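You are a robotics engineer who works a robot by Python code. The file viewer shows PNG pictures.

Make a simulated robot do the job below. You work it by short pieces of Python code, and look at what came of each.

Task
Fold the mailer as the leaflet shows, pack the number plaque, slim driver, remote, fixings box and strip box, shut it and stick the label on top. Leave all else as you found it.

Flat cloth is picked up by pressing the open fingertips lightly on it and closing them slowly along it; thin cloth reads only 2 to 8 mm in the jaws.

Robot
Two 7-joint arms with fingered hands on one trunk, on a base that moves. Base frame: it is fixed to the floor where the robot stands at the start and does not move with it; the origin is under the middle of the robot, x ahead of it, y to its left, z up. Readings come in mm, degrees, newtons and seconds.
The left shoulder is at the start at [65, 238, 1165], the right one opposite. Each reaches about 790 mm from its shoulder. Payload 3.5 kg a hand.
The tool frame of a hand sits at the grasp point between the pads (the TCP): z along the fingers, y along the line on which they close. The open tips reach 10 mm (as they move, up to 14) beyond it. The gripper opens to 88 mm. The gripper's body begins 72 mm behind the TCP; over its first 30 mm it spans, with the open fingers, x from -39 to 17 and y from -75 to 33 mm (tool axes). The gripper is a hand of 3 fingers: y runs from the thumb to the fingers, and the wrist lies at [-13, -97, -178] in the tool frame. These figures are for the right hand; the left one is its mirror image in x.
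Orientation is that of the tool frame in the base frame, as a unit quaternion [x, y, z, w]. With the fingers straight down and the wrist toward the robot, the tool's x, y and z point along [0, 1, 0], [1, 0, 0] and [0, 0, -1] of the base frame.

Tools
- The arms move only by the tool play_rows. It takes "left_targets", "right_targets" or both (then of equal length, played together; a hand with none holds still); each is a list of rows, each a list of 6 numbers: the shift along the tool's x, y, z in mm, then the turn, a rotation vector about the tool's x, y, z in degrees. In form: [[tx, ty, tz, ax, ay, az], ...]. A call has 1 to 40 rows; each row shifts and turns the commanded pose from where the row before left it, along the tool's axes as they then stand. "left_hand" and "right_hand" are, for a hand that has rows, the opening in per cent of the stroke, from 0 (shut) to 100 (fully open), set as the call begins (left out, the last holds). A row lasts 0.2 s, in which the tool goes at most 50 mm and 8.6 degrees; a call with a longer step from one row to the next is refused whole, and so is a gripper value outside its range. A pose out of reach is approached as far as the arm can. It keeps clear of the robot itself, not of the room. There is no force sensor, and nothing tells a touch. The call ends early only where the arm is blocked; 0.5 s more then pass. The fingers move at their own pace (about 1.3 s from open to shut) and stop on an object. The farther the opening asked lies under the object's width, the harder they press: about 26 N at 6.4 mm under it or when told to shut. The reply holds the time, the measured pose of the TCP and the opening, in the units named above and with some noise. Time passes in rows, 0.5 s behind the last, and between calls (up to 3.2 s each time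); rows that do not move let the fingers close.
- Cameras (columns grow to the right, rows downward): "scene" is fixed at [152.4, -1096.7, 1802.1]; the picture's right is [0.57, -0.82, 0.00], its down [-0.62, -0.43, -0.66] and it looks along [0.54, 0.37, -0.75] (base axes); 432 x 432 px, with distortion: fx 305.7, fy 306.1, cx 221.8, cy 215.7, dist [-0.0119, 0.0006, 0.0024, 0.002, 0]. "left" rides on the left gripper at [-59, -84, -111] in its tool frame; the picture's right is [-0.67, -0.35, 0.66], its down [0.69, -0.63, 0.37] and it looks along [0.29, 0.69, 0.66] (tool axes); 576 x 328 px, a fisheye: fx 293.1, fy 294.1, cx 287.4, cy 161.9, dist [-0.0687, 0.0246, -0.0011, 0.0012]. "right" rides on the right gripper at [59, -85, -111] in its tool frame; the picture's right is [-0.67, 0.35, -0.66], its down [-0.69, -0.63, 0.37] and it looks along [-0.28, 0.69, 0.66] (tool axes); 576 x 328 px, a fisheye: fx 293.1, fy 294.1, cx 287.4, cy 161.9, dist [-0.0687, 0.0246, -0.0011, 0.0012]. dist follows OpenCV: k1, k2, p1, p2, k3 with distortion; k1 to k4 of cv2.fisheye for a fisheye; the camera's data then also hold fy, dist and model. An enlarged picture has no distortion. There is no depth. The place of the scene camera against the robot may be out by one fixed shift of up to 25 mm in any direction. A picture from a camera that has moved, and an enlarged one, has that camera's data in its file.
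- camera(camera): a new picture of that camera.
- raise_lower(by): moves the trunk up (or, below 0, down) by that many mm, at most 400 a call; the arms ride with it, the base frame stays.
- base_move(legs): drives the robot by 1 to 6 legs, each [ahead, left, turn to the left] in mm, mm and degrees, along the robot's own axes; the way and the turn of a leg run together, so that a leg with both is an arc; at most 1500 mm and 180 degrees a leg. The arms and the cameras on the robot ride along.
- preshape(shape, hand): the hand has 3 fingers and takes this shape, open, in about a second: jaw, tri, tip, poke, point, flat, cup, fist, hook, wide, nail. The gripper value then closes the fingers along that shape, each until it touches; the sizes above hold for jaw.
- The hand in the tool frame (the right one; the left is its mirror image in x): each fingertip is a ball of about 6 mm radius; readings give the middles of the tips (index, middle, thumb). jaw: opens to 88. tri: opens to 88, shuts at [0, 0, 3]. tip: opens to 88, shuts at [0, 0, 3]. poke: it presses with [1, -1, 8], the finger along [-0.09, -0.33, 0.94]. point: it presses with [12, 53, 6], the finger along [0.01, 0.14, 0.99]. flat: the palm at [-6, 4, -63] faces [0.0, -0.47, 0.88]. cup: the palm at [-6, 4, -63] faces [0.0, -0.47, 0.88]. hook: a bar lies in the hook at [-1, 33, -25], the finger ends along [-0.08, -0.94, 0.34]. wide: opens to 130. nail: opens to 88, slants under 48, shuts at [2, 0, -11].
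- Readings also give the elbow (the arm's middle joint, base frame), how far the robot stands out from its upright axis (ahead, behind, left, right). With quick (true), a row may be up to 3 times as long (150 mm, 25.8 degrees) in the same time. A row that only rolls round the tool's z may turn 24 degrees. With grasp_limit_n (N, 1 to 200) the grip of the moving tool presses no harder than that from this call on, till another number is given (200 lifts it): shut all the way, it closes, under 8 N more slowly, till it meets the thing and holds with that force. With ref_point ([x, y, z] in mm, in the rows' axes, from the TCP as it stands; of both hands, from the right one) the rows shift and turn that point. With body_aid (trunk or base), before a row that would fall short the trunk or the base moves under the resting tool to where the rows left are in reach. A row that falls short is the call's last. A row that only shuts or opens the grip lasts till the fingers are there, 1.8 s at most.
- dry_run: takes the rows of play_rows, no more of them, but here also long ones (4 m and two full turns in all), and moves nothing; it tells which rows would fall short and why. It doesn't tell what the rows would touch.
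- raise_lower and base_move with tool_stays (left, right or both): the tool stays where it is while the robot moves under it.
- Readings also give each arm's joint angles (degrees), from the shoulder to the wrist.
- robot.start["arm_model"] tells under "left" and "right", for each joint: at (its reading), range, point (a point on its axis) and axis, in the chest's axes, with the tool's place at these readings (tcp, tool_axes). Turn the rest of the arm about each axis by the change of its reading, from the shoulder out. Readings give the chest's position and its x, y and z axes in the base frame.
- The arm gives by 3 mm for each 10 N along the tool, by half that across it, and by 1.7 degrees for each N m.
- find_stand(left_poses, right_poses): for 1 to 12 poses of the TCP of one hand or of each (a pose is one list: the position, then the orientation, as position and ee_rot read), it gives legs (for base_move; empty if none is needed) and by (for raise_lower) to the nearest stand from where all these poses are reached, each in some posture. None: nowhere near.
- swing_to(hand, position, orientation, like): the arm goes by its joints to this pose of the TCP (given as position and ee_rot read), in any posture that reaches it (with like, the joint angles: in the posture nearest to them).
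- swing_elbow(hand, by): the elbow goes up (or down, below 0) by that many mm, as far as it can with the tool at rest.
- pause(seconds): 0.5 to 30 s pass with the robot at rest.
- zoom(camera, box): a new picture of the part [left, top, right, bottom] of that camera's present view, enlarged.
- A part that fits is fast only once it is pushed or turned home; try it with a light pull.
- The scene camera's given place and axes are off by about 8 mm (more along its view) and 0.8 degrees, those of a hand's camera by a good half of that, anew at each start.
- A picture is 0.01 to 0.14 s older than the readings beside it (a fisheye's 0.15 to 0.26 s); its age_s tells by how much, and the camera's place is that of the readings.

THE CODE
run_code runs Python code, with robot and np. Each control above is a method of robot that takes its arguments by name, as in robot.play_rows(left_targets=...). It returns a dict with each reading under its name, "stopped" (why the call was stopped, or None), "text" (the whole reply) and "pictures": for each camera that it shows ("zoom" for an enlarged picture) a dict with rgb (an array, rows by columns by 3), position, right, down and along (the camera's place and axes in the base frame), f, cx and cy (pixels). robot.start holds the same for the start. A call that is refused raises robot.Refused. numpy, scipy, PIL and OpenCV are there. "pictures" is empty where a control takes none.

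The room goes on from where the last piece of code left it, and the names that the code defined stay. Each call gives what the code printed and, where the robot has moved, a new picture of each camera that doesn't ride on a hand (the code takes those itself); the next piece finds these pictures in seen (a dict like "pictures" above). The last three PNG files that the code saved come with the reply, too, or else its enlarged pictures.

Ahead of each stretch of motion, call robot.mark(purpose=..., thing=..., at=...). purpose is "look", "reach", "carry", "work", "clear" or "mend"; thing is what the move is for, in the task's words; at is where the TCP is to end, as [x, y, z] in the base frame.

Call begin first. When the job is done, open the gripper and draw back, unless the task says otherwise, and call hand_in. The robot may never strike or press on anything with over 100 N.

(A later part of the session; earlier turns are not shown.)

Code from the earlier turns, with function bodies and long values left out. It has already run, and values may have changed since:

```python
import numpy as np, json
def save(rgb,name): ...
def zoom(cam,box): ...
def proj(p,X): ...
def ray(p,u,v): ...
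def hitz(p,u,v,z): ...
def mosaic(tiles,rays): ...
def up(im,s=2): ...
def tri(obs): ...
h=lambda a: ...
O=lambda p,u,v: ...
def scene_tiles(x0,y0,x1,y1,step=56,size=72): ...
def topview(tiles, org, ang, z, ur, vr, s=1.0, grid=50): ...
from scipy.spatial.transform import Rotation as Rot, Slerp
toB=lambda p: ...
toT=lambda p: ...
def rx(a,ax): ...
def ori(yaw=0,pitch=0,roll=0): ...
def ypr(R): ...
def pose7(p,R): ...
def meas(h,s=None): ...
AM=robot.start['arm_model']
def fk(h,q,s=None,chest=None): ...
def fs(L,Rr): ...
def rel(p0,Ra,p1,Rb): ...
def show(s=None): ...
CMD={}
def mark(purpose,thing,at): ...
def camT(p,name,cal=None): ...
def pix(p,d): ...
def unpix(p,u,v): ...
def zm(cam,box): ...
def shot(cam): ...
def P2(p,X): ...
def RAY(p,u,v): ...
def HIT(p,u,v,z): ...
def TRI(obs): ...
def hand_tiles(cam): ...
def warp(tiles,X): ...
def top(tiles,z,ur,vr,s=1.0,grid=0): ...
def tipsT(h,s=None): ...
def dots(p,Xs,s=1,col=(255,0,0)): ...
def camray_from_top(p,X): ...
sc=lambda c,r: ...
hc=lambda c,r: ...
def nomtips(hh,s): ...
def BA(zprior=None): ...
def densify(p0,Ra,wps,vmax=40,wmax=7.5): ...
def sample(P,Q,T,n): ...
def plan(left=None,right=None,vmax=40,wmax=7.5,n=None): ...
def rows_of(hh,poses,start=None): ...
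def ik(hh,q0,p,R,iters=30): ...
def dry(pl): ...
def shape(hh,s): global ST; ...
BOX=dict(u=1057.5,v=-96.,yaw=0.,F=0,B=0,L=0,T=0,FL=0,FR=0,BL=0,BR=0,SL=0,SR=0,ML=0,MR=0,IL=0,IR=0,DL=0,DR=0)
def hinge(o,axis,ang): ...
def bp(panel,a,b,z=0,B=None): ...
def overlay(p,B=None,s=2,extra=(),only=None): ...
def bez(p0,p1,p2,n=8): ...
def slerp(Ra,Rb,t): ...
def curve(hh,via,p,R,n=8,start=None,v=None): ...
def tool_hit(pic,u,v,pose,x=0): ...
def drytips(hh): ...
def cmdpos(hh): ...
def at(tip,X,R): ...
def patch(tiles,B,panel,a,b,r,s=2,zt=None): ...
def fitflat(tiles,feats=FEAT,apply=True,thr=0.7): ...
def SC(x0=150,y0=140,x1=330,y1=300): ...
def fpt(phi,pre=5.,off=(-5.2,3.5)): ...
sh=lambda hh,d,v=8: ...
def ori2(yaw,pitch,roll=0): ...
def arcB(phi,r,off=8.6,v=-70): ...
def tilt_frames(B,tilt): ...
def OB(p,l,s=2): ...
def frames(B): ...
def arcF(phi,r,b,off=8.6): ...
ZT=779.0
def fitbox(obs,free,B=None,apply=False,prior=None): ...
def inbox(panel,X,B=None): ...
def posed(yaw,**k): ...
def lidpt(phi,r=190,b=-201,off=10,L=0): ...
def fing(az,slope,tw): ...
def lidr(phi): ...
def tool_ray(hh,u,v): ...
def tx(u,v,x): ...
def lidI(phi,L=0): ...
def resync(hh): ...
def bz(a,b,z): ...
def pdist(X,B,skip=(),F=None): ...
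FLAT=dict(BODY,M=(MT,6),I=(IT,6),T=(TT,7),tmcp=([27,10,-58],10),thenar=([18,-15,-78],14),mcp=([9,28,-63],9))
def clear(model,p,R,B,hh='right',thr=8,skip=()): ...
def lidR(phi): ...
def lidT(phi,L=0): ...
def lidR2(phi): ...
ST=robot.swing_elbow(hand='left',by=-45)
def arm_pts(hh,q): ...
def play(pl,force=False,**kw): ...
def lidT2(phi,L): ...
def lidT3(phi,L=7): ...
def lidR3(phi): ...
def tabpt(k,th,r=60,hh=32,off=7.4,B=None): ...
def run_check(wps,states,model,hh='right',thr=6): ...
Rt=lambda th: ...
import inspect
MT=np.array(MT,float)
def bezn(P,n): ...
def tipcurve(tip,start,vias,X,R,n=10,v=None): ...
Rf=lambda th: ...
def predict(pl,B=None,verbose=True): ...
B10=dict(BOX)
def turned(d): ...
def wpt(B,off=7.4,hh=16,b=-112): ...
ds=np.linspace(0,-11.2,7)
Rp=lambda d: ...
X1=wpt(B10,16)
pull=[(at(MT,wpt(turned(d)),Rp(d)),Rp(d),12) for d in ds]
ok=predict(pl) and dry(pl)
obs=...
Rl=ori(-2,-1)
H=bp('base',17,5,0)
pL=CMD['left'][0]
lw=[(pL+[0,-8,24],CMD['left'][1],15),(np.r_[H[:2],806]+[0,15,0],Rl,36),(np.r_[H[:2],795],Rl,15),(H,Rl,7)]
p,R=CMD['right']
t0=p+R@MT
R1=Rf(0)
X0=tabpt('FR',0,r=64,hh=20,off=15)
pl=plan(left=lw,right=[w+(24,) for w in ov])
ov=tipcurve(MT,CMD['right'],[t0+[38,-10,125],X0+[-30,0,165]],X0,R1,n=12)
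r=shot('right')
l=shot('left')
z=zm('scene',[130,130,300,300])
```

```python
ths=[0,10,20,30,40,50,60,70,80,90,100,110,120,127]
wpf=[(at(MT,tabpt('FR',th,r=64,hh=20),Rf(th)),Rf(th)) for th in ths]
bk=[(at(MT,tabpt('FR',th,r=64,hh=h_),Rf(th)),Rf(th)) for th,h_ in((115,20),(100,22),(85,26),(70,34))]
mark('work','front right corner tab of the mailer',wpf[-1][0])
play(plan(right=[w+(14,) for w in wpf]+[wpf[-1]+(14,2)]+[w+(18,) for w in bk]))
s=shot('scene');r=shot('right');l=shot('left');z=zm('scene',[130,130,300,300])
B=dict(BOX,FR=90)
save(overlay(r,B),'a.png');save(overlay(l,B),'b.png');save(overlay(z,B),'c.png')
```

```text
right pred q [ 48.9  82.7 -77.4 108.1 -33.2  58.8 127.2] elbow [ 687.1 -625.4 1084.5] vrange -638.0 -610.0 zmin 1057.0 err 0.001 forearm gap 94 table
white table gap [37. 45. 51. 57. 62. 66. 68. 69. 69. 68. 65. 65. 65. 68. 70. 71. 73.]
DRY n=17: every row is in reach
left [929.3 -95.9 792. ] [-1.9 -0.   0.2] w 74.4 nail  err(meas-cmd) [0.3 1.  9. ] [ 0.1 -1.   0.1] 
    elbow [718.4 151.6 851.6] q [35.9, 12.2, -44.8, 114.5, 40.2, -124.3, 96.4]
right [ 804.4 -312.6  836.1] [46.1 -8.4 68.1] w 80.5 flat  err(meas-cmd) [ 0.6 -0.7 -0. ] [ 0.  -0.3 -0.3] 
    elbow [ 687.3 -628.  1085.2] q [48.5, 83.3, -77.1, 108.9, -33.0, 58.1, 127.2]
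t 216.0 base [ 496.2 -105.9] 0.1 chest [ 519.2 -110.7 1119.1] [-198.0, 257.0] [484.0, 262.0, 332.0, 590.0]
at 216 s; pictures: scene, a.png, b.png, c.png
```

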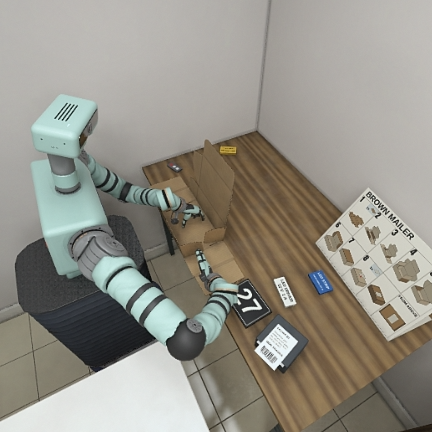

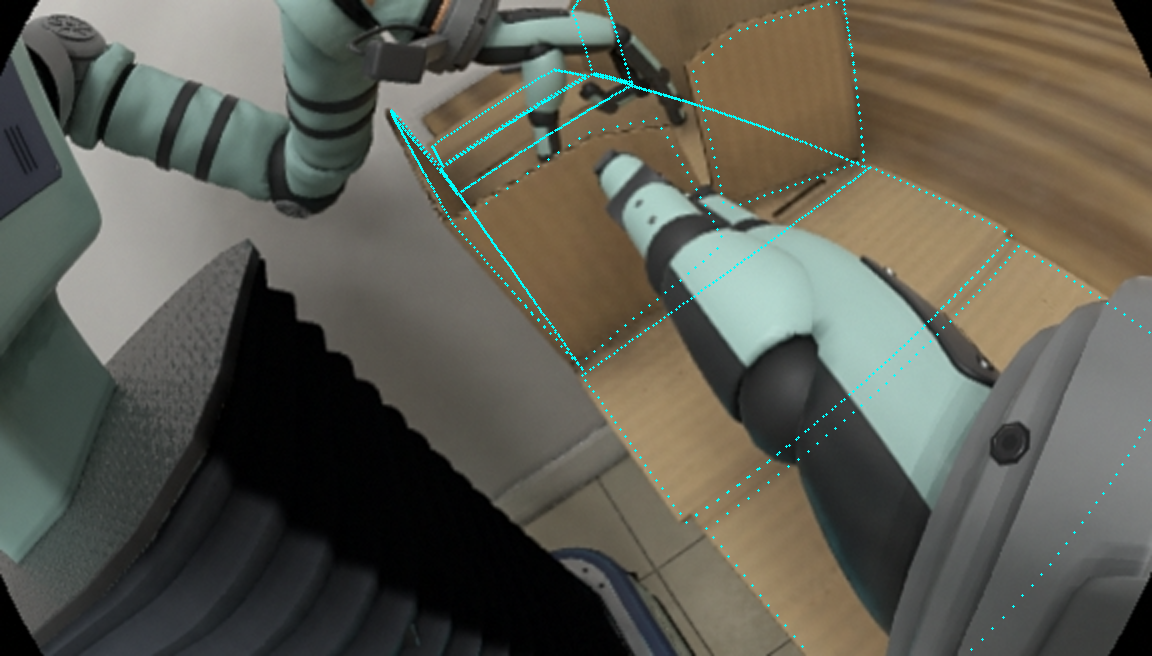

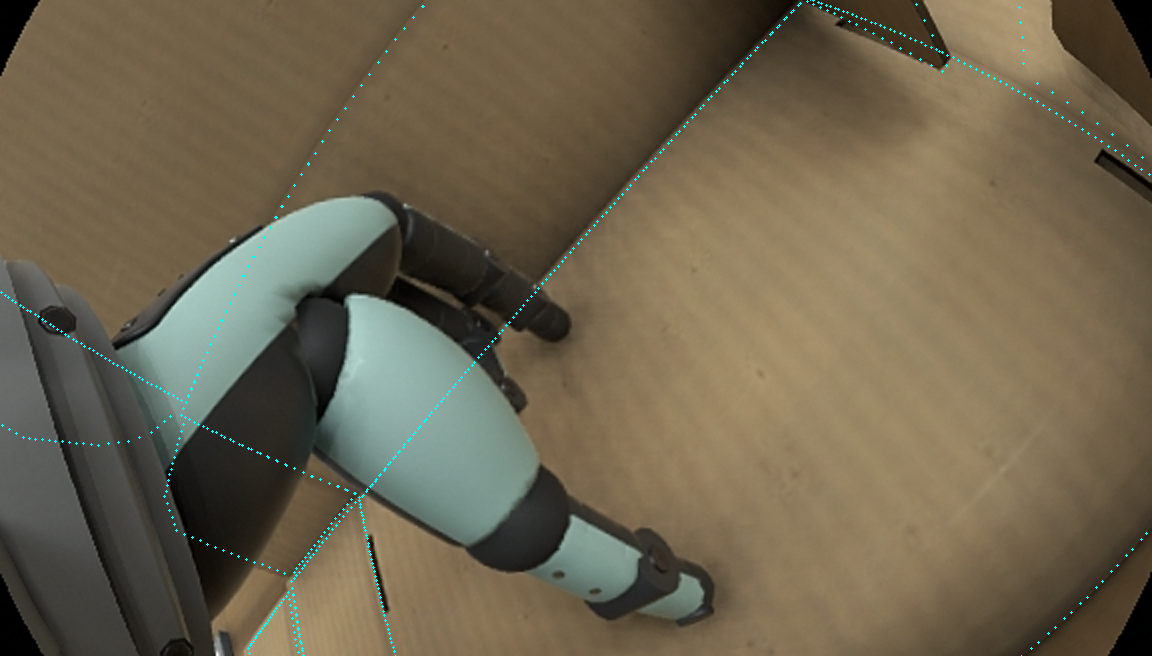

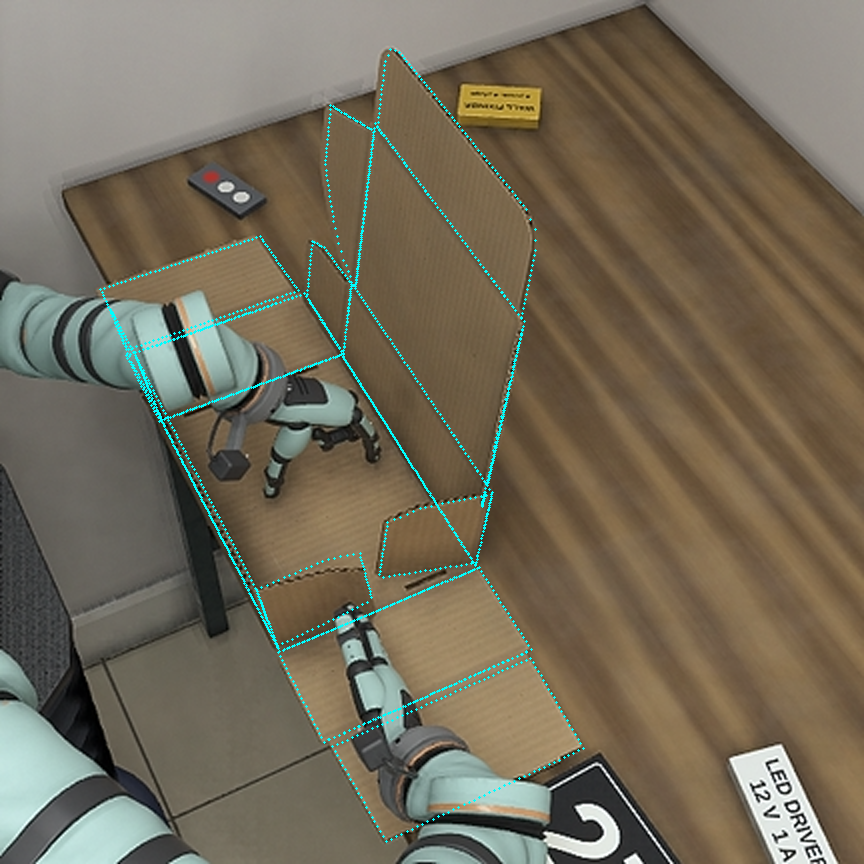

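```python
Bn=fitbox(OB(z,[(365,568,'FR',-157,-212.5),(258,592,'FR',-173,-130.5)])+OB(r,[(672,126,'FR',-157,-212.5),(450,222,'FR',-173,-130.5)]),['F','FR'],dict(BOX,FR=82),apply=True)
def JAW(w):
    m={'cam':([62,-92,-118],19),'cam2':([59,-85,-111],16),'flange':([-13,-64,-134],42),'wrist':([-13,-97,-178],50),'palm':([-3,-15,-90],20),'palm2':([-12,8,-78],15),
       'I':([5,w,2.5],6),'M':([-9,w,3],6),'T':([0,-w-.5,2],7),'Id':([6,w*.8+11,-16],7),'Md':([-10,w*.8+11,-16],7),'Ip':([8,w*.5+26,-36],8),'Mp':([-11,w*.5+26,-36],8),
       'Im':([9,28,-63],10),'Mm':([-12,28,-63],10),'Td':([1,-w*.8-6,-16],8),'Tp':([3,-w*.55-12,-36],9),'Tm':([5,-w*.25-15,-62],13)}
    return m
mir=np.array([-1,1,1.])
w=26;IL_=np.array([-5,w,2.5]);TL_=np.array([0,-w-.5,2])
Rb=lambda th:ori(np.interp(th,[0,124],[-20,5]),8,np.interp(th,[0,90],[0,8]))
thb=[0,10,20,30,40,50,60,70,80,90,100,110,118,124]
for sg in(1,-1):
  Rb=lambda th:ori(np.interp(th,[0,124],[-20,5]),8,sg*np.interp(th,[0,90],[0,10]))
  print(sg,Rb(90)[:,2])
  wb=[(at(IL_,tabpt('BL',th,r=64,hh=36),Rb(th)),Rb(th)) for th in thb]
  run_check(wb[::2]+wb[-1:],[dict(BL=t) for t in thb[::2]+thb[-1:]],JAW(w),'left',thr=7)
```

```text
{'F': 83.9, 'FR': 81.1} res [0.7 1.6 0.5 2.5]
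1 [ 0.1  0.2 -1. ]
{'BL': 0} I-BL 0-, M-BL 5-, Id-BL -1-, Md-BL 4-, Ip-BL -2-, Mp-BL 5-
{'BL': 20} I-BL 0-, Id-BL -2-, Md-BL 7-, Ip-BL -4-, Mp-BL 7-
{'BL': 40} I-BL 0-, Id-BL -3-, Ip-BL -7-
{'BL': 60} I-BL 0-, Id-BL -4-, Ip-BL -9-
{'BL': 80} I-BL 0-, Id-BL -5-, Ip-BL -8+
{'BL': 100} I-BL 0-, Id-BL -5-, Ip-BL -7+
{'BL': 118} I-BL 0-, Id-BL -5-, Ip-BL -8+, Mp-BL 7-
{'BL': 124} I-BL 0-, Id-BL -4-, Ip-BL -8+, Mp-BL 6-
-1 [ 0.1 -0.2 -1. ]
{'BL': 0} I-BL 0-, M-BL 5-, Id-BL -1-, Md-BL 4-, Ip-BL -2-, Mp-BL 5-
{'BL': 20} I-BL 0-, Id-BL -1-, Ip-BL -3-
{'BL': 40} I-BL 0-, Id-BL -1-, Ip-BL -2-
{'BL': 60} I-BL 0-, Id-BL -0-, Ip-BL -1-
{'BL': 80} I-BL 0-, Id-BL 1-, Ip-BL 1-
{'BL': 100} I-BL 0-, Id-BL 1-, Ip-BL 2-
{'BL': 118} I-BL 0-, Id-BL 1-, Ip-BL 1-
{'BL': 124} I-BL 0-, Id-BL 1-, Ip-BL 1-
at 216 s; pictures: none, as the robot has not moved
```

```python
Rb=lambda th:ori(np.interp(th,[0,124],[-20,5]),8,-np.interp(th,[0,90],[0,10]))
thb=[0,10,20,30,40,50,60,70,80,90,100,110,120,129]
wb=[(at(IL_,tabpt('BL',th,r=64,hh=36),Rb(th)),Rb(th)) for th in thb]
Rfl=lambda th:ori(np.interp(th,[0,90,129],[-15,-45,-60]),3,-np.interp(th,[0,90],[0,10]))
wf=[(at(TL_,tabpt('FL',th,r=62,hh=36,off=8.4),Rfl(th)),Rfl(th)) for th in thb]
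run_check(wf,[dict(BL=92,FL=t) for t in thb],JAW(w),'left',thr=7)
Rh=ori(35,0);Hr=bp('base',14,-48,0);Hr[2]=783
def gap(mA,pA,RA,mB,pB,RB):
    return min((np.linalg.norm(pA+RA@(np.array(a[0])*mir)-pB-RB@np.array(b[0]))-a[1]-b[1],ka,kb) for ka,a in mA.items() for kb,b in mB.items())
print('gaps',min(gap(JAW(w),x[0],x[1],JAW(50),Hr+[0,0,7],Rh) for x in wb),min(gap(JAW(w),x[0],x[1],JAW(50),Hr+[0,0,7],Rh) for x in wf))
print('hold',clear(JAW(50),Hr+[0,0,7],Rh,BOX,thr=20,skip=('base',)))
```

```text
{'BL': 92, 'FL': 0} T-FL 0-, Td-FL -1-, Tp-FL -3-, Tm-FL 3-
{'BL': 92, 'FL': 10} T-FL 0-, Td-FL -1-, Tp-FL -4-, Tm-FL 3-
{'BL': 92, 'FL': 20} T-FL 0-, Td-FL -1-, Tp-FL -4-, Tm-FL 4-
{'BL': 92, 'FL': 30} T-FL 0-, Td-FL -1-, Tp-FL -4-, Tm-FL 4-
{'BL': 92, 'FL': 40} T-FL 0-, Td-FL -1-, Tp-FL -3-, Tm-FL 5-
{'BL': 92, 'FL': 50} T-FL 0-, Td-FL -1-, Tp-FL -3-, Tm-FL 6-
{'BL': 92, 'FL': 60} I-BL 6-, T-FL 0-, Id-BL 3-, Ip-BL -2-, Td-FL -0-, Tp-FL -2-
{'BL': 92, 'FL': 70} I-BL 1+, M-BL -1-, T-FL 0-, Id-BL -0+, Md-BL -2-, Ip-BL 0+, Mp-BL -4-, Td-FL 0-, Tp-FL -1-
{'BL': 92, 'FL': 80} M-BL -1+, T-FL 0-, Md-BL -2+, Mp-BL -2+, Td-FL 1-, Tp-FL 1-
{'BL': 92, 'FL': 90} T-FL 0-, Td-FL 1-, Tp-FL 2-
{'BL': 92, 'FL': 100} T-FL 0-, Td-FL 2-, Tp-FL 3-
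{'BL': 92, 'FL': 110} T-FL 0-, Td-FL 2-, Tp-FL 4-
{'BL': 92, 'FL': 120} T-FL 0-, Td-FL 3-, Tp-FL 4-
{'BL': 92, 'FL': 129} T-FL 0-, Td-FL 3-, Tp-FL 5-
gaps (np.float64(64.78452302665187), 'cam', 'cam') (np.float64(59.76654856913055), 'Ip', 'Im')
hold cam-F 20+, cam2-F 16+, I-table 2, M-B 20+, M-table 2, T-table 2
at 216 s; pictures: none, as the robot has not moved
```

```python
w=22;IL_=np.array([-5,w,2.5]);TL_=np.array([0,-w-.5,2])
wb=[(at(IL_,tabpt('BL',th,r=64,hh=36),Rb(th)),Rb(th)) for th in thb]
Rfl=lambda th:ori(np.interp(th,[0,70,129],[-18,-68,-80]),3,-np.interp(th,[0,60,129],[0,0,6]))
wf=[(at(TL_,tabpt('FL',th,r=58,hh=38,off=8.4),Rfl(th)),Rfl(th)) for th in thb]
run_check(wf,[dict(BL=92,FL=t) for t in thb],JAW(w),'left',thr=9)
print('gaps',min(gap(JAW(w),x[0],x[1],JAW(50),Hr+[0,0,7],Rh) for x in wf))
# right hand to its hold, left hand out to the left
pR,RR=CMD['right'];pL,RL=CMD['left']
rw=tipcurve([0,0,0],CMD['right'],[pR+[25,-25,110],Hr+[-10,-40,190]],Hr+[0,0,25],Rh,n=12,v=30)+[(Hr+[0,0,12],Rh,13),(Hr,Rh,6)]
Xs=at(IL_,tabpt('BL',0,r=104,hh=38,off=17),Rb(0))
lw=[(pL+[0,0,30],RL,18)]+tipcurve([0,0,0],(pL+[0,0,30],RL),[[925,120,835],[935,160,825]],Xs,Rb(0),n=10,v=34)
pl=plan(left=lw,right=rw);predict(pl);dry(pl)
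for (a,A),(b,Bq) in zip(pl['left'],pl['right']):
    print(a.round(),b.round(),'%.0f'%gap(JAW(40),a,A,JAW(50),b,Bq)[0],'|',clear(JAW(30),a,A,BOX,'left',8,skip=('base',)),'|',clear(JAW(50),b,Bq,BOX,'right',10,skip=('base',)))
```

```text
{'BL': 92, 'FL': 0} T-FL 0-, Td-FL -1-, Tp-FL -2-, Tm-FL 5-
{'BL': 92, 'FL': 10} T-FL 0-, Td-FL -1-, Tp-FL -2-, Tm-FL 5-
{'BL': 92, 'FL': 20} T-FL 0-, Td-FL -0-, Tp-FL -2-, Tm-FL 6-
{'BL': 92, 'FL': 30} T-FL 0-, Td-FL -0-, Tp-FL -1-, Tm-FL 6-
{'BL': 92, 'FL': 40} T-FL 0-, Td-FL -0-, Tp-FL -1-, Tm-FL 6-
{'BL': 92, 'FL': 50} T-FL 0-, Td-FL -0-, Tp-FL -1-, Tm-FL 6-
{'BL': 92, 'FL': 60} T-FL 0-, Td-FL 0-, Tp-FL -0-, Tm-FL 6-
{'BL': 92, 'FL': 70} T-FL 0-, Td-FL 0-, Tp-FL 0-, Tm-FL 7-
{'BL': 92, 'FL': 80} T-FL 0-, Td-FL 1-, Tp-FL 1-, Tm-FL 7-
{'BL': 92, 'FL': 90} T-FL 0-, Td-FL 1-, Tp-FL 1-, Tm-FL 8-
{'BL': 92, 'FL': 100} T-FL 0-, Td-FL 1-, Tp-FL 2-, Tm-FL 8-
{'BL': 92, 'FL': 110} T-FL 0-, Td-FL 2-, Tp-FL 2-
{'BL': 92, 'FL': 120} T-FL 0-, Td-FL 2-, Tp-FL 3-
{'BL': 92, 'FL': 129} T-FL 0-, Td-FL 2-, Tp-FL 4-
gaps (np.float64(67.75889265007365), 'Mp', 'Im')
left pred q [ 22.9  49.6 -16.6 114.6  59.8 -72.3  38.4] elbow [655.9 346.3 922.5] vrange 142.0 354.0 zmin 852.0 err 0.001 forearm gap 15 F
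LEFT ELBOW NEAR WALL
right pred q [ 125.6   18.6 -147.   118.1   11.   -43.7  168.3] elbow [ 858.  -284.6 1239.7] vrange -631.0 -285.0 zmin 1115.0 err 0.001 forearm gap 93 DR
DRY n=14: every row is in reach
[929. -97. 796.] [ 812. -314.  864.] 108 |  | 
[929. -97. 809.] [ 825. -308.  890.] 100 |  | 
[929. -79. 815.] [ 840. -295.  910.] 105 |  | 
[928. -54. 817.] [ 856. -275.  922.] 117 |  | 
[928. -29. 819.] [ 873. -251.  925.] 128 |  | 
[929.  -4. 821.] [ 888. -227.  918.] 141 |  | 
[929.  21. 823.] [ 901. -205.  905.] 155 |  | 
[930.  46. 825.] [ 911. -185.  885.] 170 |  | 
[932.  71. 826.] [ 918. -170.  861.] 177 |  | 
[936.  96. 826.] [ 923. -158.  834.] 182 |  | 
[943. 120. 825.] [ 925. -150.  807.] 195 |  | 
[957. 140. 823.] [ 925. -150.  795.] 222 |  | 
[980. 147. 819.] [ 925. -150.  789.] 233 |  | I-table 1, M-table 1, T-table 1
[1004.  144.  815.] [ 925. -150.  783.] 236 |  | cam2-F 9+, I-table -4, M-table -5, T-table -5
at 218 s; pictures: scene
```

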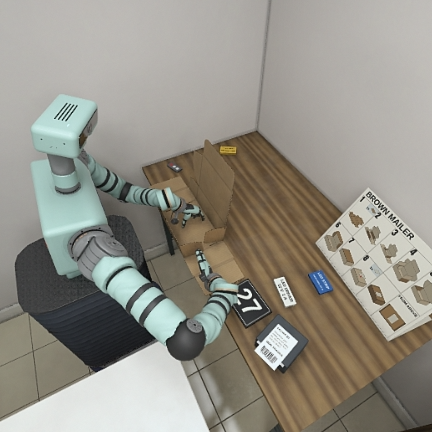

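```python
def jac(hh,q):
    P,Rt_=fk(hh,q);J=np.zeros((6,7));Je=np.zeros((3,7))
    for i in range(7):
        dq=np.array(q,float);dq[i]+=0.01;P_,R_=fk(hh,dq)
        J[:,i]=np.r_[(P_[-1]-P[-1])/300,Rot.from_matrix(R_@Rt_.T).as_rotvec()]/np.radians(0.01);Je[:,i]=(P_[3]-P[3])/0.01
    return J,Je
def swing(hh,q,p,R,by):
    q=np.array(q,float);z0=fk(hh,q)[0][3][2];rg=np.array(AM[hh]['range'])
    for _ in range(200):
        J,Je=jac(hh,q);n=np.linalg.svd(J)[2][-1];dz=(Je@n)[2];rem=z0+by-fk(hh,q)[0][3][2]
        if abs(rem)<3 or abs(dz)<0.15: break
        q2,e=ik(hh,q+n*np.sign(dz*rem)*min(2,abs(rem/dz)),p,R)
        if e>0.01 or np.any(q2<=rg[:,0]+1) or np.any(q2>=rg[:,1]-1): break
        q=q2
    return q
def trace(hh,q,ps,every=2):
    for i,(p,R) in enumerate([x[:2] for x in ps]):
        q,e=ik(hh,q,p,R)
        if i%every==0 or i==len(ps)-1: P=fk(hh,q)[0];print(hh[0],i,p.round(),'el',P[3].round(),'wr',P[5].round(),q.round(),round(e,2))
    return q
q=ST['right_joint angles']
for k in(0,3,5):
    qq=q
    for p,R in pl['right'][:k]: qq,_=ik('right',qq,p,R)
    p,R=pl['right'][k-1] if k else CMD['right']
    qq=swing('right',qq,p,R,-170);print('k',k,fk('right',qq)[0][3].round(),qq.round())
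    trace('right',qq,pl['right'][k:],4)
q=trace('left',ST['left_joint angles'],pl['left'][:7],3)
q=swing('left',q,*pl['left'][6],-40);print(fk('left',q)[0][3])
q=trace('left',q,pl['left'][7:]+wb,3)
```

```text
k 0 [ 593. -578.  919.] [  9.  51. -10. 106. -92.  95. 150.]
r 0 [ 812. -314.  864.] el [ 598. -589.  933.] wr [ 867. -490.  950.] [  9.  54.  -7. 112. -94.  93. 156.] 0.0
r 4 [ 873. -251.  925.] el [ 693. -538.  916.] wr [ 877. -386. 1076.] [  30.   44.   -6.  127. -133.  108.  172.] 0.0
r 8 [ 918. -170.  861.] el [ 741. -477.  903.] wr [ 866. -257. 1038.] [  39.   34.  -31.  126. -164.  105.  172.] 0.16
r 12 [ 925. -150.  789.] el [ 727. -469.  888.] wr [ 851. -224.  972.] [  37.   32.  -43.  121. -164.   93.  172.] 0.39
r 13 [ 925. -150.  783.] el [ 724. -469.  886.] wr [ 851. -224.  966.] [  36.   32.  -43.  120. -164.   92.  172.] 0.39
k 3 [ 638. -613.  987.] [ 19.  65. -11. 122. -94.  81. 170.]
r 0 [ 856. -275.  922.] el [ 664. -570.  933.] wr [ 875. -422. 1060.] [  24.   51.   -4.  125. -117.   99.  172.] 0.0
r 4 [ 911. -185.  885.] el [ 736. -480.  901.] wr [ 872. -282. 1059.] [  38.   33.  -24.  127. -164.  110.  172.] 0.03
r 8 [ 925. -150.  795.] el [ 731. -470.  891.] wr [ 851. -224.  978.] [  38.   32.  -43.  122. -164.   94.  172.] 0.38
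r 10 [ 925. -150.  783.] el [ 724. -469.  886.] wr [ 851. -224.  966.] [  36.   32.  -43.  120. -164.   92.  172.] 0.39
k 5 [ 738. -576. 1241.] [ 118.   82. -127.  128.  -49.   20.  172.]
r 0 [ 888. -227.  918.] el [ 773. -517. 1289.] wr [ 877. -348. 1081.] [ 131.   68. -141.  129.  -36.    4.  172.] 0.0
r 4 [ 923. -158.  834.] el [ 842. -317. 1286.] wr [ 860. -233. 1012.] [ 133.   27. -147.  123.    4.  -35.  169.] 0.0
r 8 [ 925. -150.  783.] el [ 858. -285. 1240.] wr [ 853. -216.  961.] [ 126.   19. -147.  118.   11.  -44.  168.] 0.0
l 0 [929. -97. 796.] el [716. 150. 853.] wr [836. -81. 976.] [  36.   11.  -44.  114.   42. -125.   96.] 0.0
l 3 [928. -54. 817.] el [708. 180. 852.] wr [834. -35. 996.] [  34.   16.  -38.  122.   47. -128.   93.] 0.0
l 6 [929.  21. 823.] el [686. 255. 867.] wr [831.  45. 999.] [  29.   30.  -31.  129.   52. -118.   84.] 0.0
[647.2 184.7 828.2]
l 0 [930.  46. 825.] el [641. 207. 831.] wr [ 831.   72. 1000.] [  20.   18.  -17.  130.   47. -119.   64.] 0.0
l 3 [943. 120. 825.] el [619. 271. 851.] wr [839. 155. 996.] [  15.   29.   -6.  129.   56. -104.   49.] 0.0
l 6 [1004.  144.  815.] el [645. 284. 866.] wr [895. 197. 977.] [ 20.  32.  -3. 114.  60. -86.  28.] 0.0
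l 9 [971. 102. 818.] el [629. 261. 849.] wr [861. 154. 980.] [ 17.  27.  -7. 123.  54. -93.  39.] 0.0
l 12 [941.  84. 822.] el [606. 244. 836.] wr [828. 134. 983.] [ 13.  23.  -8. 130.  49. -98.  48.] 0.0
l 15 [923.  54. 824.] el [593. 212. 824.] wr [806. 102. 983.] [  11.   17.  -12.  134.   42. -102.   57.] 0.0
l 18 [921.  18. 824.] el [595. 171. 815.] wr [800.  57. 982.] [  12.   10.  -19.  134.   31. -106.   64.] 0.0
l 20 [929.  -3. 823.] el [604. 150. 815.] wr [806.  30. 981.] [  14.    6.  -22.  131.   25. -107.   67.] 0.0
at 218 s; pictures: none, as the robot has not moved
```

```python
print(robot.dry_run(right_targets=[[0,0,-5,0,0,0]])['text'])
for az,sl,tw in((70,50,20),(75,45,10),(60,45,20),(80,45,30)):
    Rh=fing(az,sl,tw);Xh=bp('base',10,-35,0);Xh[2]=787.7
    p,R=CMD['right'];t0=p+R@MT
    rw=tipcurve(MT,CMD['right'],[t0+[5,-15,130],Xh+[0,-20,170]],Xh+[0,0,15],Rh,n=12,v=26)
    print(az,sl,tw,clear(FLAT,at(MT,Xh,Rh),Rh,BOX,thr=25),'gap %.0f'%min(gap(JAW(w),x[0],x[1],FLAT,at(MT,Xh,Rh),Rh)[0] for x in wf+wb))
    trace('right',ST['right_joint angles'],rw,20)
```

```text
every row is in reach
right fingertips at the last pose, as now bent (base frame): [[647.0, -647.0, 842.0], [655.0, -648.0, 823.0], [624.0, -664.0, 877.0]]
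70 50 20 flange-FR 25-, palm-FR 12+, M-base -0+, M-table 3, I-base 11+, thenar-FR 22+ gap 79
r 0 [ 806. -314.  865.] el [ 682. -629. 1111.] wr [ 870. -489.  945.] [ 53.  87. -77. 113. -36.  58. 132.] 0.0
r 11 [ 863. -206.  810.] el [ 850. -389. 1263.] wr [ 878. -280.  998.] [ 125.   39. -146.  122.  -41.   -6.  172.] 0.0
75 45 10 flange-FR 22-, palm-FR -0+, M-base -0+, M-table 3, I-base 8+, thenar-FR 6+ gap 86
r 0 [ 807. -315.  863.] el [ 682. -629. 1110.] wr [ 871. -490.  944.] [ 53.  87. -77. 113. -36.  58. 130.] 0.0
r 11 [ 879. -217.  800.] el [ 784. -557. 1061.] wr [ 884. -298.  985.] [  66.   63.  -75.  121. -120.   54.  172.] 0.0
60 45 20 flange-FR 15-, palm-FR 6+, M-base -0+, M-table 3, I-base 11+, thenar-F 20+ gap 75
r 0 [ 806. -313.  865.] el [ 680. -630. 1112.] wr [ 867. -489.  945.] [ 52.  88. -77. 114. -35.  56. 132.] 0.0
r 11 [ 851. -195.  803.] el [ 854. -390. 1252.] wr [ 845. -285.  985.] [ 123.   39. -147.  127.  -19.  -23.  165.] 0.0
80 45 30 flange-FR 25-, wrist-DR 25+, palm-FR 3+, M-base -0+, M-table 3, I-base 13+, thenar-FR 11+ gap 83
r 0 [ 807. -315.  864.] el [ 683. -629. 1109.] wr [ 871. -490.  943.] [ 53.  87. -77. 112. -36.  58. 131.] 0.0
r 11 [ 867. -209.  807.] el [ 836. -492. 1190.] wr [ 902. -304.  983.] [ 105.   57. -124.  117.  -68.   17.  172.] 0.0
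at 221 s; pictures: scene
```

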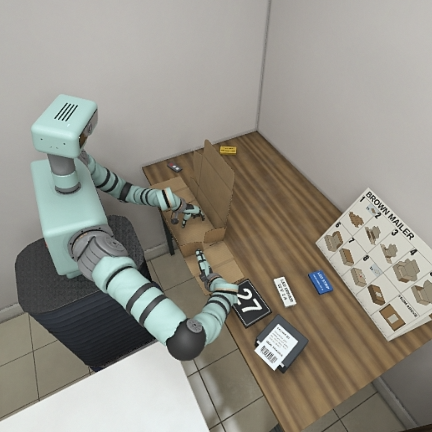

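```python
print(robot.start['left_joint angles'],robot.start['right_joint angles'],AM['left']['range'])
Rh=ori(35,0);Hr=bp('base',14,-48,0);Hr[2]=783
qn=np.array([30,40,-35,118,50,-100,70.])
for P_,R_ in((Hr+[0,0,7],Rh),(Hr+[-25,-90,130],Rh)):
    q,e=ik('right',qn,P_,R_,100);print(q.round(),e,fk('right',q)[0][3].round())
q0=ST['right_joint angles'];p,R=CMD['right']
qa,_=ik('right',q0,p+[0,0,90],R);print(qa.round())
for t in np.linspace(0,1,7):
    P,Rq=fk('right',qa+(q-qa)*t);print(P[7].round(),'M',(P[7]+Rq@MT).round(),'el',P[3].round(),'wr',P[5].round(),np.round(ypr(Rq)))
```

```text
[56.8, -15.1, 3.8, 96.8, 29.1, -134.6, 58.6] [59.9, 96.9, -50.9, 130.1, 86.0, -71.9, 80.3] [[-66.0, 170.0], [-23.0, 147.0], [-147.0, 147.0], [2.0, 144.0], [-164.0, 164.0], [-164.0, 164.0], [-172.0, 172.0]]
[ 37.  31. -44. 119.  53. -94.  59.] 1.134115567883429e-06 [ 730. -462.  886.]
[  41.   50.  -26.  138.   85. -109.   69.] 0.0004074521537213134 [ 737. -544.  958.]
[ 55.  94. -74. 118. -31.  61. 135.]
[ 804. -312.  926.] M [ 878. -261.  910.] el [ 665. -634. 1142.] wr [ 867. -493.  994.] [46. -9. 68.]
[ 875. -244.  944.] M [ 958. -210.  963.] el [ 688. -627. 1113.] wr [ 874. -440.  999.] [34. 12. 60.]
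[ 936. -206.  962.] M [1018. -194.  999.] el [ 706. -616. 1082.] wr [ 873. -393. 1010.] [21. 23. 54.]
[ 971. -195.  961.] M [1052. -195. 1003.] el [ 720. -602. 1050.] wr [ 866. -356. 1027.] [12. 25. 45.]
[ 971. -199.  943.] M [1054. -197.  981.] el [ 730. -585. 1018.] wr [ 856. -328. 1048.] [12. 20. 31.]
[ 941. -213.  922.] M [1025. -196.  951.] el [ 736. -566.  987.] wr [ 843. -312. 1070.] [20. 11. 15.]
[ 900. -240.  913.] M [ 979. -196.  929.] el [ 737. -544.  958.] wr [ 828. -306. 1091.] [35. -0. -0.]
at 221 s; pictures: none, as the robot has not moved
```

```python
def simswing(hh,qa,qb,model,B=None,n=12,thr=40):
    worst=[]
    F=frames(B or BOX)
    for t in np.linspace(0,1,n):
        P,Rq=fk(hh,qa+(qb-qa)*t)
        X=[(P[7]+Rq@(np.array(m[0])*(mir if hh=='left' else 1)),m[1]) for m in model.values()]
        worst.append(min(min(pdist(x,None,(),F)[0]-r_,x[2]-r_-ZT-20) for x,r_ in X))
    return np.round(worst)
for pa,Ra,pb,Rb_ in((p+[0,-60,70],R,[850,-340,915],ori(25,0)),(p+[0,-60,70],R,[850,-380,915],ori(25,0)),(p+[-10,-80,70],R,[860,-380,915],ori(20,10)),(p+[0,-30,70],fing(60,30,50),[860,-340,915],ori(20,10))):
    qa,e1=ik('right',q0,pa,Ra);qb,e2=ik('right',[45,75,-55,130,50,-70,85],np.array(pb,float),Rb_,100)
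    print(qa.round(),qb.round(),round(e2,3),fk('right',qb)[0][3].round(),simswing('right',qa,qb,JAW(50)))
    print([fk('right',qa+(qb-qa)*t)[0][7].round().tolist() for t in(.25,.5,.75)])
```

```text
[ 51.  96. -74. 109. -33.  73. 123.] [  15.   60.    0.  144.   89. -105.   65.] 0.135 [ 621. -606.  966.] [84. 63. 25. -5. -6.  1. 10. 14. 18. 15. 36. 70.]
[[914.0, -280.0, 932.0], [978.0, -268.0, 949.0], [954.0, -302.0, 924.0]]
[ 51.  96. -74. 109. -33.  73. 123.] [ -7. 137.  -7. 144.  29. -20. 102.] 0.047 [ 637. -560. 1315.] [ 84.  94. 104. 105.  99.  95.  93.  92.  91.  92.  92.  94.]
[[841.0, -379.0, 924.0], [870.0, -389.0, 938.0], [879.0, -392.0, 937.0]]
[ 49.  98. -74. 108. -33.  77. 119.] [-14. 147. -11. 144. -17. -38. 161.] 0.148 [ 665. -521. 1337.] [ 84.  74.  68.  67.  70.  76.  86.  97. 104. 107. 107.  96.]
[[820.0, -427.0, 889.0], [852.0, -459.0, 897.0], [880.0, -456.0, 916.0]]
[ 51. 110. -72. 135. -33.  30. 140.] [  5.  65.   0. 144.  69. -87.  65.] 0.242 [ 585. -621.  984.] [77. 64. 53. 32. 15.  0. -2.  4. 19. 38. 59. 79.]
[[883.0, -285.0, 932.0], [934.0, -285.0, 943.0], [937.0, -327.0, 924.0]]
at 221 s; pictures: none, as the robot has not moved
```

```python
mark('clear','mailer',CMD['left'][0]+[0,0,110])
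ST=robot.raise_lower(by=110);resync('left');resync('right');show()
print(ST['chest axes'])
q0=ST['right_joint angles'];p,R=CMD['right']
for pa,Ra,pb,Rb_ in((p,R,[880,-300,915],ori(25,0)),(p+[0,-50,-20],R,[860,-360,905],ori(25,0)),(p+[0,-50,-20],R,[860,-380,900],ori(20,10))):
    qa,e1=ik('right',q0,pa,Ra);qb,e2=ik('right',[45,70,-55,120,50,-60,85],np.array(pb,float),Rb_,100)
    print(qa.round(),qb.round(),round(e2,3),fk('right',qb)[0][3].round(),simswing('right',qa,qb,JAW(50)))
    print([fk('right',qa+(qb-qa)*t)[0][7].round().tolist() for t in(.25,.5,.75)])
Rh=ori(35,0)
rw=tipcurve([0,0,0],CMD['right'],[Hr+[-10,-40,170]],Hr+[0,0,25],Rh,n=10,v=30)
trace('right',q0,rw,2);
```

```text
left meas [928.7 -96.4 898.4] dry [927.8 -95.6 899.4]
right meas [ 804.8 -311.6  945.2] dry [ 804.2 -311.9  946.1]
left [928.7 -96.4 898.4] [-2.  -0.7 -0. ] w 82.1 nail  err(meas-cmd) [ 0.4 -0.4 -0.5] [0. 0. 0.] 
    elbow [707.7 164.4 992.8] q [35.3, 14.1, -47.2, 106.6, 42.0, -115.7, 95.0]
right [ 804.8 -311.6  945.2] [46.3 -8.4 68.1] w 80.5 flat  err(meas-cmd) [ 0.3  0.1 -0.4] [0. 0. 0.] 
    elbow [ 667.6 -616.4 1184.8] q [46.3, 76.1, -78.3, 100.2, -35.8, 62.9, 128.3]
t 222.5 base [ 496.2 -105.9] 0.1 chest [ 483.8 -112.1 1232.4] [-308.0, 147.0] [491.0, 262.0, 336.0, 577.0]
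[[0.8833, -0.4649, -0.0609], [0.4658, 0.8849, 0.0013], [0.0533, -0.0295, 0.9981]]
[ 46.  76. -78.  99. -36.  63. 128.] [ 42.  70. -64. 130.  50. -65.  75.] 0.0 [ 677. -605. 1159.] [68. 66. 56. 41. 29. 20. 12.  7.  6.  9. 19. 36.]
[[870.0, -262.0, 954.0], [918.0, -250.0, 953.0], [922.0, -266.0, 934.0]]
[ 44.  76. -79.  91. -37.  73. 119.] [ 34.  82. -62. 131.  45. -51.  68.] 0.0 [ 629. -633. 1192.] [94. 79. 70. 52. 35. 24. 18. 18. 26. 39. 56. 77.]
[[862.0, -319.0, 929.0], [905.0, -310.0, 930.0], [906.0, -328.0, 918.0]]
[ 44.  76. -79.  91. -37.  73. 119.] [ 20.  84. -55. 132.  20. -44.  82.] 0.0 [ 592. -642. 1185.] [94. 80. 71. 69. 66. 59. 54. 53. 58. 67. 81. 83.]
[[841.0, -329.0, 913.0], [873.0, -323.0, 909.0], [882.0, -343.0, 903.0]]
r 0 [ 826. -288.  946.] el [ 686. -607. 1189.] wr [ 879. -463. 1033.] [ 51.  74. -79. 102. -39.  54. 136.] 0.0
r 2 [ 862. -246.  936.] el [ 723. -585. 1203.] wr [ 894. -404. 1059.] [ 62.  69. -86. 105. -49.  37. 153.] 0.0
r 4 [ 890. -210.  915.] el [ 777. -536. 1245.] wr [ 896. -347. 1065.] [  81.   61. -108.  106.  -55.   15.  172.] 0.0
r 6 [ 910. -181.  881.] el [ 829. -430. 1295.] wr [ 886. -291. 1050.] [ 100.   41. -135.  105.  -30.  -12.  172.] 0.0
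r 8 [ 922. -159.  835.] el [ 842. -324. 1286.] wr [ 866. -240. 1013.] [ 105.   20. -146.  101.   -8.  -32.  172.] 0.0
r 9 [ 925. -150.  808.] el [ 840. -293. 1262.] wr [ 853. -216.  986.] [ 102.   13. -147.   98.    6.  -39.  165.] 0.0
at 223 s; pictures: scene
```

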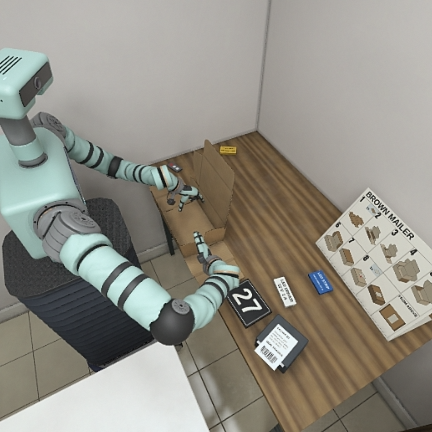

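```python
pb,Rb_=np.array([845,-330,925.]),ori(24,6)
qb,e2=ik('right',[35,78,-65,125,35,-50,85],pb,Rb_,100);cl=simswing('right',q0,qb,JAW(50));print(qb.round(),e2,cl)
rw=tipcurve([0,0,0],(pb,Rb_),[Hr+[-10,-30,160]],Hr+[0,0,25],Rh,n=10,v=30)+[(Hr+[0,0,12],Rh,13),(Hr,Rh,6)]
trace('right',qb,rw,3)
run_check(rw[:10],[{}]*10,JAW(50),thr=12)
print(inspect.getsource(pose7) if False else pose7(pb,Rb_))
```

```text
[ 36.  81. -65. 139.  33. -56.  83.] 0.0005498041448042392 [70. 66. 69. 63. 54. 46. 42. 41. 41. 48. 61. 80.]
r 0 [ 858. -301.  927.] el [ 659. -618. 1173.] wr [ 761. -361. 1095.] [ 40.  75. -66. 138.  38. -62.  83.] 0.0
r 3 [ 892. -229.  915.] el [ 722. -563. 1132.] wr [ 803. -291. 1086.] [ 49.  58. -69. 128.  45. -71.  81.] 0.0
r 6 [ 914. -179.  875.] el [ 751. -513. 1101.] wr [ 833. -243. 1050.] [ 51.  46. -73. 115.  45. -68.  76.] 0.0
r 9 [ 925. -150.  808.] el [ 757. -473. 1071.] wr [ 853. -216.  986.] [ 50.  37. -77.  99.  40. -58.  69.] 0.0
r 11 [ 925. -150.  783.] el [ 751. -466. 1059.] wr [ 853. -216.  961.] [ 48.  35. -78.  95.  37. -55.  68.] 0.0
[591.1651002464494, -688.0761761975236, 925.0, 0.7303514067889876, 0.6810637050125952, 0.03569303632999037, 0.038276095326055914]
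at 223 s; pictures: none, as the robot has not moved
```

```python
mark('reach','base of the mailer, to hold it down',Hr)
shape('right','jaw')
P7=pose7(pb,Rb_)
ST=robot.swing_to(hand='right',position=P7[:3],orientation=P7[3:],like=[float(x) for x in qb]);resync('right')
shape('left','jaw');show()
Xs=at(IL_,tabpt('BL',0,r=104,hh=38,off=17),Rb(0))
lw=tipcurve([0,0,0],CMD['left'],[[925,100,850],[935,165,825]],Xs,Rb(0),n=12,v=34)
q=trace('left',ST['left_joint angles'],lw,2)
q=trace('left',ST['left_joint angles'],lw[:3],9);q=swing('left',q,*lw[2][:2],-50);print(fk('left',q)[0][3])
q=trace('left',q,lw[3:]+wb+wb[::-1][:6]+wf,4)
```

```text
right jaw [[5.5, 49.7, 2.0], [-8.5, 51.3, 2.2], [10.2, -43.1, 2.9]] 83.7
right meas [ 844.3 -330.7  924.6] dry [ 844.9 -330.6  924.3]
left jaw [[-5.5, 49.7, 1.9], [9.4, 46.2, 2.9], [-0.5, -49.3, 0.7]] 78.4
left [929.5 -95.6 899.1] [-1.9 -0.6 -0.1] w 78.4 jaw  err(meas-cmd) [1.3 0.4 0.2] [-0.1 -0.1  0.1] 
    elbow [709.3 159.8 989.1] q [35.4, 14.0, -47.1, 106.8, 42.1, -116.0, 95.1]
right [ 844.4 -330.7  924.6] [24.   6.1  0.1] w 82.4 jaw  err(meas-cmd) [-0.2 -0.   0.1] [0.1 0.1 0. ] 
    elbow [ 628.1 -632.7 1190.5] q [34.0, 81.6, -63.1, 140.3, 33.4, -57.0, 82.8]
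t 227.4 base [ 496.2 -105.9] 0.1 chest [ 484.3 -110.7 1230.9] [-308.0, 147.0] [499.0, 262.0, 335.0, 589.0]
l 0 [928. -50. 887.] el [696. 212. 991.] wr [ 832.  -31. 1065.] [  33.   23.  -47.  111.   42. -108.   90.] 0.0
l 2 [929.  27. 867.] el [ 667.  287. 1012.] wr [ 830.   52. 1042.] [ 27.  38. -45. 115.  41. -91.  81.] 0.0
l 4 [934.  84. 850.] el [ 644.  332. 1036.] wr [ 832.  115. 1022.] [ 24.  48. -44. 114.  39. -74.  72.] 0.0
l 6 [945. 122. 836.] el [ 634.  353. 1054.] wr [ 841.  159. 1006.] [ 23.  53. -44. 109.  38. -61.  63.] 0.0
l 8 [963. 143. 825.] el [ 638.  359. 1064.] wr [856. 186. 992.] [ 24.  55. -45. 103.  39. -50.  55.] 0.0
l 10 [988. 147. 818.] el [ 654.  353. 1068.] wr [880. 197. 982.] [ 28.  55. -48.  96.  42. -42.  47.] 0.0
l 11 [1004.  144.  815.] el [ 667.  346. 1069.] wr [895. 197. 977.] [ 31.  53. -50.  92.  43. -39.  43.] 0.0
l 0 [928. -50. 887.] el [696. 212. 991.] wr [ 832.  -31. 1065.] [  33.   23.  -47.  111.   42. -108.   90.] 0.0
l 2 [929.  27. 867.] el [ 667.  287. 1012.] wr [ 830.   52. 1042.] [ 27.  38. -45. 115.  41. -91.  81.] 0.0
[623.4 236.2 963.4]
l 0 [931.  58. 858.] el [613. 265. 973.] wr [ 830.   86. 1032.] [ 15.  30. -29. 114.  37. -88.  60.] 0.0
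l 4 [953. 135. 830.] el [ 600.  321. 1006.] wr [847. 175. 999.] [ 13.  42. -27. 106.  42. -63.  43.] 0.0
l 8 [1004.  144.  815.] el [ 638.  318. 1019.] wr [895. 197. 977.] [ 21.  43. -31.  91.  49. -48.  27.] 0.0
l 12 [960.  98. 819.] el [602. 296. 988.] wr [849. 149. 981.] [ 14.  37. -28. 103.  37. -59.  42.] 0.0
l 16 [927.  65. 824.] el [569. 266. 962.] wr [812. 114. 983.] [  7.  29. -26. 111.  29. -67.  53.] 0.0
l 20 [921.  18. 824.] el [560. 209. 939.] wr [800.  57. 982.] [  6.  18. -28. 111.  17. -74.  62.] 0.0
l 24 [924.   7. 824.] el [562. 193. 936.] wr [802.  41. 982.] [  6.  15. -28. 110.  14. -75.  64.] 0.0
l 28 [923.  54. 824.] el [564. 254. 956.] wr [806. 102. 983.] [  6.  27. -26. 112.  27. -68.  55.] 0.0
l 32 [862.  70. 824.] el [ 581.  344. 1022.] wr [788. 147. 996.] [ 10.  49. -37. 118.  50. -58.  26.] 0.0
l 36 [883.  36. 827.] el [ 661.  342. 1059.] wr [857. 140. 999.] [ 29.  52. -50. 106.  83. -52. -12.] 0.0
l 40 [885.  -4. 828.] el [ 694.  313. 1054.] wr [885. 105. 999.] [ 35.  46. -54.  99.  93. -57. -18.] 0.0
l 42 [877. -23. 827.] el [ 704.  300. 1051.] wr [889.  87. 997.] [ 37.  43. -56.  98.  96. -59. -20.] 0.0
at 228 s; pictures: scene
```

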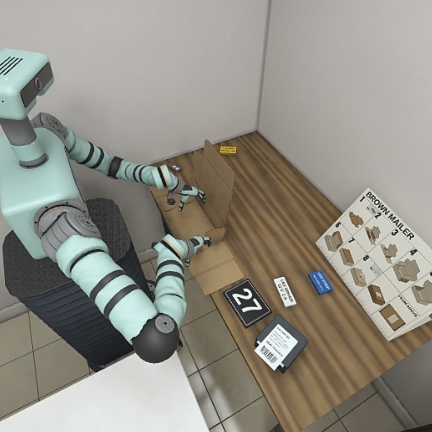

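```python
q1=trace('left',ST['left_joint angles'],lw[:2],9)
for k in(2,3):
  q1=ST['left_joint angles']
  for x in lw[:k]: q1,_=ik('left',q1,*x[:2])
  for by in(-50,-62,-70,-80):
    q=swing('left',q1,*lw[k-1][:2],by);e0=fk('left',q)[0][3];E=[]
    for x in lw[k:]+wb+wb[::-1][:6]+wf:
        q,e=ik('left',q,*x[:2]);E.append(fk('left',q)[0][3])
    E=np.array(E);n=len(lw)-k
    print(k,by,fk('left',q1)[0][3].round(),e0.round(),'max v: way',E[:n,1].max().round(),'BL',E[n:n+14,1].max().round(),E[n+13].round(),'FL',E[-14:,1].max().round())
```

```text
l 0 [928. -50. 887.] el [696. 212. 991.] wr [ 832.  -31. 1065.] [  33.   23.  -47.  111.   42. -108.   90.] 0.0
l 1 [928.  -9. 876.] el [ 682.  253. 1000.] wr [ 830.   13. 1053.] [  30.   31.  -46.  114.   41. -100.   86.] 0.0
2 -50 [ 682.  253. 1000.] [629. 192. 952.] max v: way 319.0 BL 293.0 [562. 175. 933.] FL 345.0
2 -62 [ 682.  253. 1000.] [609. 159. 941.] max v: way 292.0 BL 267.0 [546. 142. 928.] FL 322.0
2 -70 [ 682.  253. 1000.] [590. 118. 935.] max v: way 256.0 BL 232.0 [533. 103. 929.] FL 287.0
2 -80 [ 682.  253. 1000.] [590. 118. 935.] max v: way 256.0 BL 232.0 [533. 103. 929.] FL 287.0
3 -50 [ 667.  287. 1012.] [623. 236. 963.] max v: way 325.0 BL 299.0 [567. 183. 935.] FL 350.0
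3 -62 [ 667.  287. 1012.] [609. 213. 951.] max v: way 308.0 BL 282.0 [555. 161. 930.] FL 336.0
3 -70 [ 667.  287. 1012.] [599. 193. 943.] max v: way 292.0 BL 267.0 [546. 142. 928.] FL 322.0
3 -80 [ 667.  287. 1012.] [584. 155. 934.] max v: way 261.0 BL 237.0 [534. 108. 928.] FL 292.0
at 228 s; pictures: none, as the robot has not moved
```

```python
mark('reach','back left corner tab of the mailer',Xs)
ST=robot.base_move(legs=[[0,-75,0]],tool_stays='both');resync('left');resync('right');show()
for k in(1,2,3):
  lw=tipcurve([0,0,0],CMD['left'],[[925,100,850],[935,165,825]],Xs,Rb(0),n=12,v=34)
  q1=ST['left_joint angles']
  for x in lw[:k-1]: q1,_=ik('left',q1,*x[:2])
  for by in(-30,-45,-60,-70):
    q=swing('left',q1,*(lw[k-2][:2] if k>1 else CMD['left']),by);e0=fk('left',q)[0][3];E=[]
    for x in lw[k-1:]+wb+wb[::-1][:6]+wf:
        q,e=ik('left',q,*x[:2]);E.append(fk('left',q)[0][3])
    E=np.array(E);n=len(lw)-k+1
    print(k,by,fk('left',q1)[0][3].round(),e0.round(),'max v: way',E[:n,1].max().round(),'BL',E[n:n+14,1].max().round(),E[n+13].round(),'FL',E[-14:,1].max().round())
```

```text
left meas [929.6 -95.1 898.7] dry [928.8 -95.7 899.4]
right meas [ 844.3 -330.4  925.1] dry [ 844.4 -329.7  924.7]
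left [929.6 -95.1 898.7] [-1.9 -0.6 -0.1] w 80.0 jaw  err(meas-cmd) [ 0.4  0.3 -0.3] [0. 0. 0.] 
    elbow [687.7 156.8 989.8] q [30.5, 25.8, -42.6, 115.1, 45.7, -111.3, 90.1]
right [ 844.3 -330.4  925.1] [24.   6.1 -0. ] w 82.4 jaw  err(meas-cmd) [-0.  -0.3  0.2] [0. 0. 0.] 
    elbow [ 678.6 -665.1 1124.1] q [38.3, 64.1, -64.5, 140.6, 39.0, -78.9, 89.6]
t 229.8 base [ 496.1 -185.3] 0.3 chest [ 483.6 -185.1 1231.5] [-307.0, 147.0] [500.0, 262.0, 407.0, 546.0]
1 -30 [686. 155. 993.] [657. 115. 964.] max v: way 287.0 BL 267.0 [554. 165. 949.] FL 315.0
1 -45 [686. 155. 993.] [636.  84. 950.] max v: way 264.0 BL 243.0 [541. 132. 938.] FL 298.0
1 -60 [686. 155. 993.] [608.  33. 941.] max v: way 216.0 BL 196.0 [527.  75. 928.] FL 253.0
1 -70 [686. 155. 993.] [608.  33. 941.] max v: way 216.0 BL 196.0 [527.  75. 928.] FL 253.0
2 -30 [ 670.  199. 1005.] [645. 169. 976.] max v: way 292.0 BL 272.0 [558. 173. 953.] FL 318.0
2 -45 [ 670.  199. 1005.] [631. 147. 962.] max v: way 277.0 BL 257.0 [547. 150. 943.] FL 308.0
2 -60 [ 670.  199. 1005.] [613. 112. 946.] max v: way 251.0 BL 231.0 [536. 116. 934.] FL 287.0
2 -70 [ 670.  199. 1005.] [597.  76. 937.] max v: way 221.0 BL 200.0 [528.  80. 928.] FL 258.0
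3 -30 [ 650.  235. 1019.] [630. 211. 992.] max v: way 295.0 BL 275.0 [560. 177. 955.] FL 320.0
3 -45 [ 650.  235. 1019.] [617. 189. 974.] max v: way 280.0 BL 260.0 [549. 155. 945.] FL 311.0
3 -60 [ 650.  235. 1019.] [607. 170. 962.] max v: way 267.0 BL 246.0 [542. 136. 939.] FL 300.0
3 -70 [ 650.  235. 1019.] [598. 150. 952.] max v: way 251.0 BL 231.0 [536. 116. 934.] FL 287.0
at 230 s; pictures: scene
```

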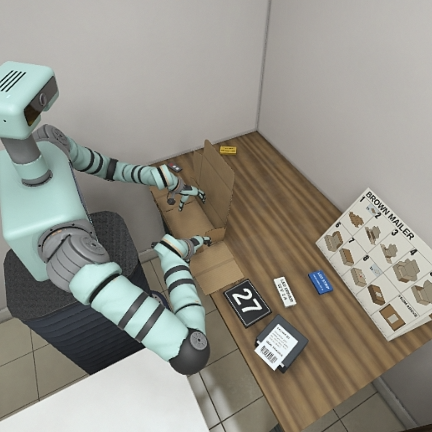

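```python
ST=robot.swing_elbow(hand='left',by=-48);resync('left');print(toT(ST['left_elbow']))
lw=tipcurve([0,0,0],CMD['left'],[[925,100,850],[935,165,825]],Xs,Rb(0),n=12,v=34)
rw=tipcurve([0,0,0],CMD['right'],[Hr+[-10,-30,160]],Hr+[0,0,25],Rh,n=10,v=30)+[(Hr+[0,0,12],Rh,13),(Hr,Rh,6)]
pl=plan(left=lw,right=rw)
bad=False
for (a,A),(b,Bq) in zip(pl['left'],pl['right']):
    t=clear(JAW(30),a,A,BOX,'left',6,skip=('base',))+clear(JAW(50),b+[0,0,8],Bq,BOX,'right',6,skip=('base',));g=gap(JAW(40),a,A,JAW(50),b,Bq)[0]
    if t or g<30: print(a.round(),b.round(),g,t);bad=bad or 'table' not in t
if not bad:
    play(pl,left_hand=37,right_hand=100);print(ST['left_fingertips'])
    s=shot('scene');r=shot('right');l=shot('left');z=zm('scene',[130,130,300,300])
    save(overlay(r),'a.png');save(overlay(l),'b.png');save(overlay(z),'c.png')
```

```text
left meas [929.3 -95.5 898.8] dry [928.9 -95.7 899.5]
[633.   80.6 948.5]
left pred q [ 16.5  43.5 -19.2  85.5  62.9 -47.7   5.2] elbow [ 616.3  252.  1018.9] vrange 104.0 259.0 zmin 950.0 err 0.0 forearm gap 117 FL
right pred q [ 50.2  22.4 -77.1  86.4  37.  -59.8  70.5] elbow [ 763.3 -475.7 1043.8] vrange -644.0 -476.0 zmin 1044.0 err 0.001 forearm gap 67 FR
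DRY n=12: every row is in reach
left [1002.   146.2  814.2] [-19.8   8.4  -0. ] w 33.0 jaw  err(meas-cmd) [-2.3  2.2 -0.6] [-0.1 -0.3  0.2] 
    elbow [ 613.3  256.4 1023. ] q [16.0, 44.8, -20.1, 86.6, 62.6, -46.5, 6.5]
right [ 926.4 -146.5  790.3] [34.9  1.2 -0.3] w 81.3 jaw  err(meas-cmd) [1.  3.3 7.3] [ 0.4 -1.2 -0.1] 
    elbow [ 765.  -475.7 1044.6] q [49.9, 22.8, -76.1, 88.4, 35.9, -61.4, 71.3]
t 236.6 base [ 496.1 -185.1] 0.3 chest [ 480.8 -182.1 1231.6] [-307.0, 147.0] [560.0, 262.0, 515.0, 354.0]
[[-4.8, 21.6, 3.4], [9.2, 21.3, 2.4], [0.3, -22.9, 1.8]]
at 237 s; pictures: scene, a.png, b.png, c.png
```

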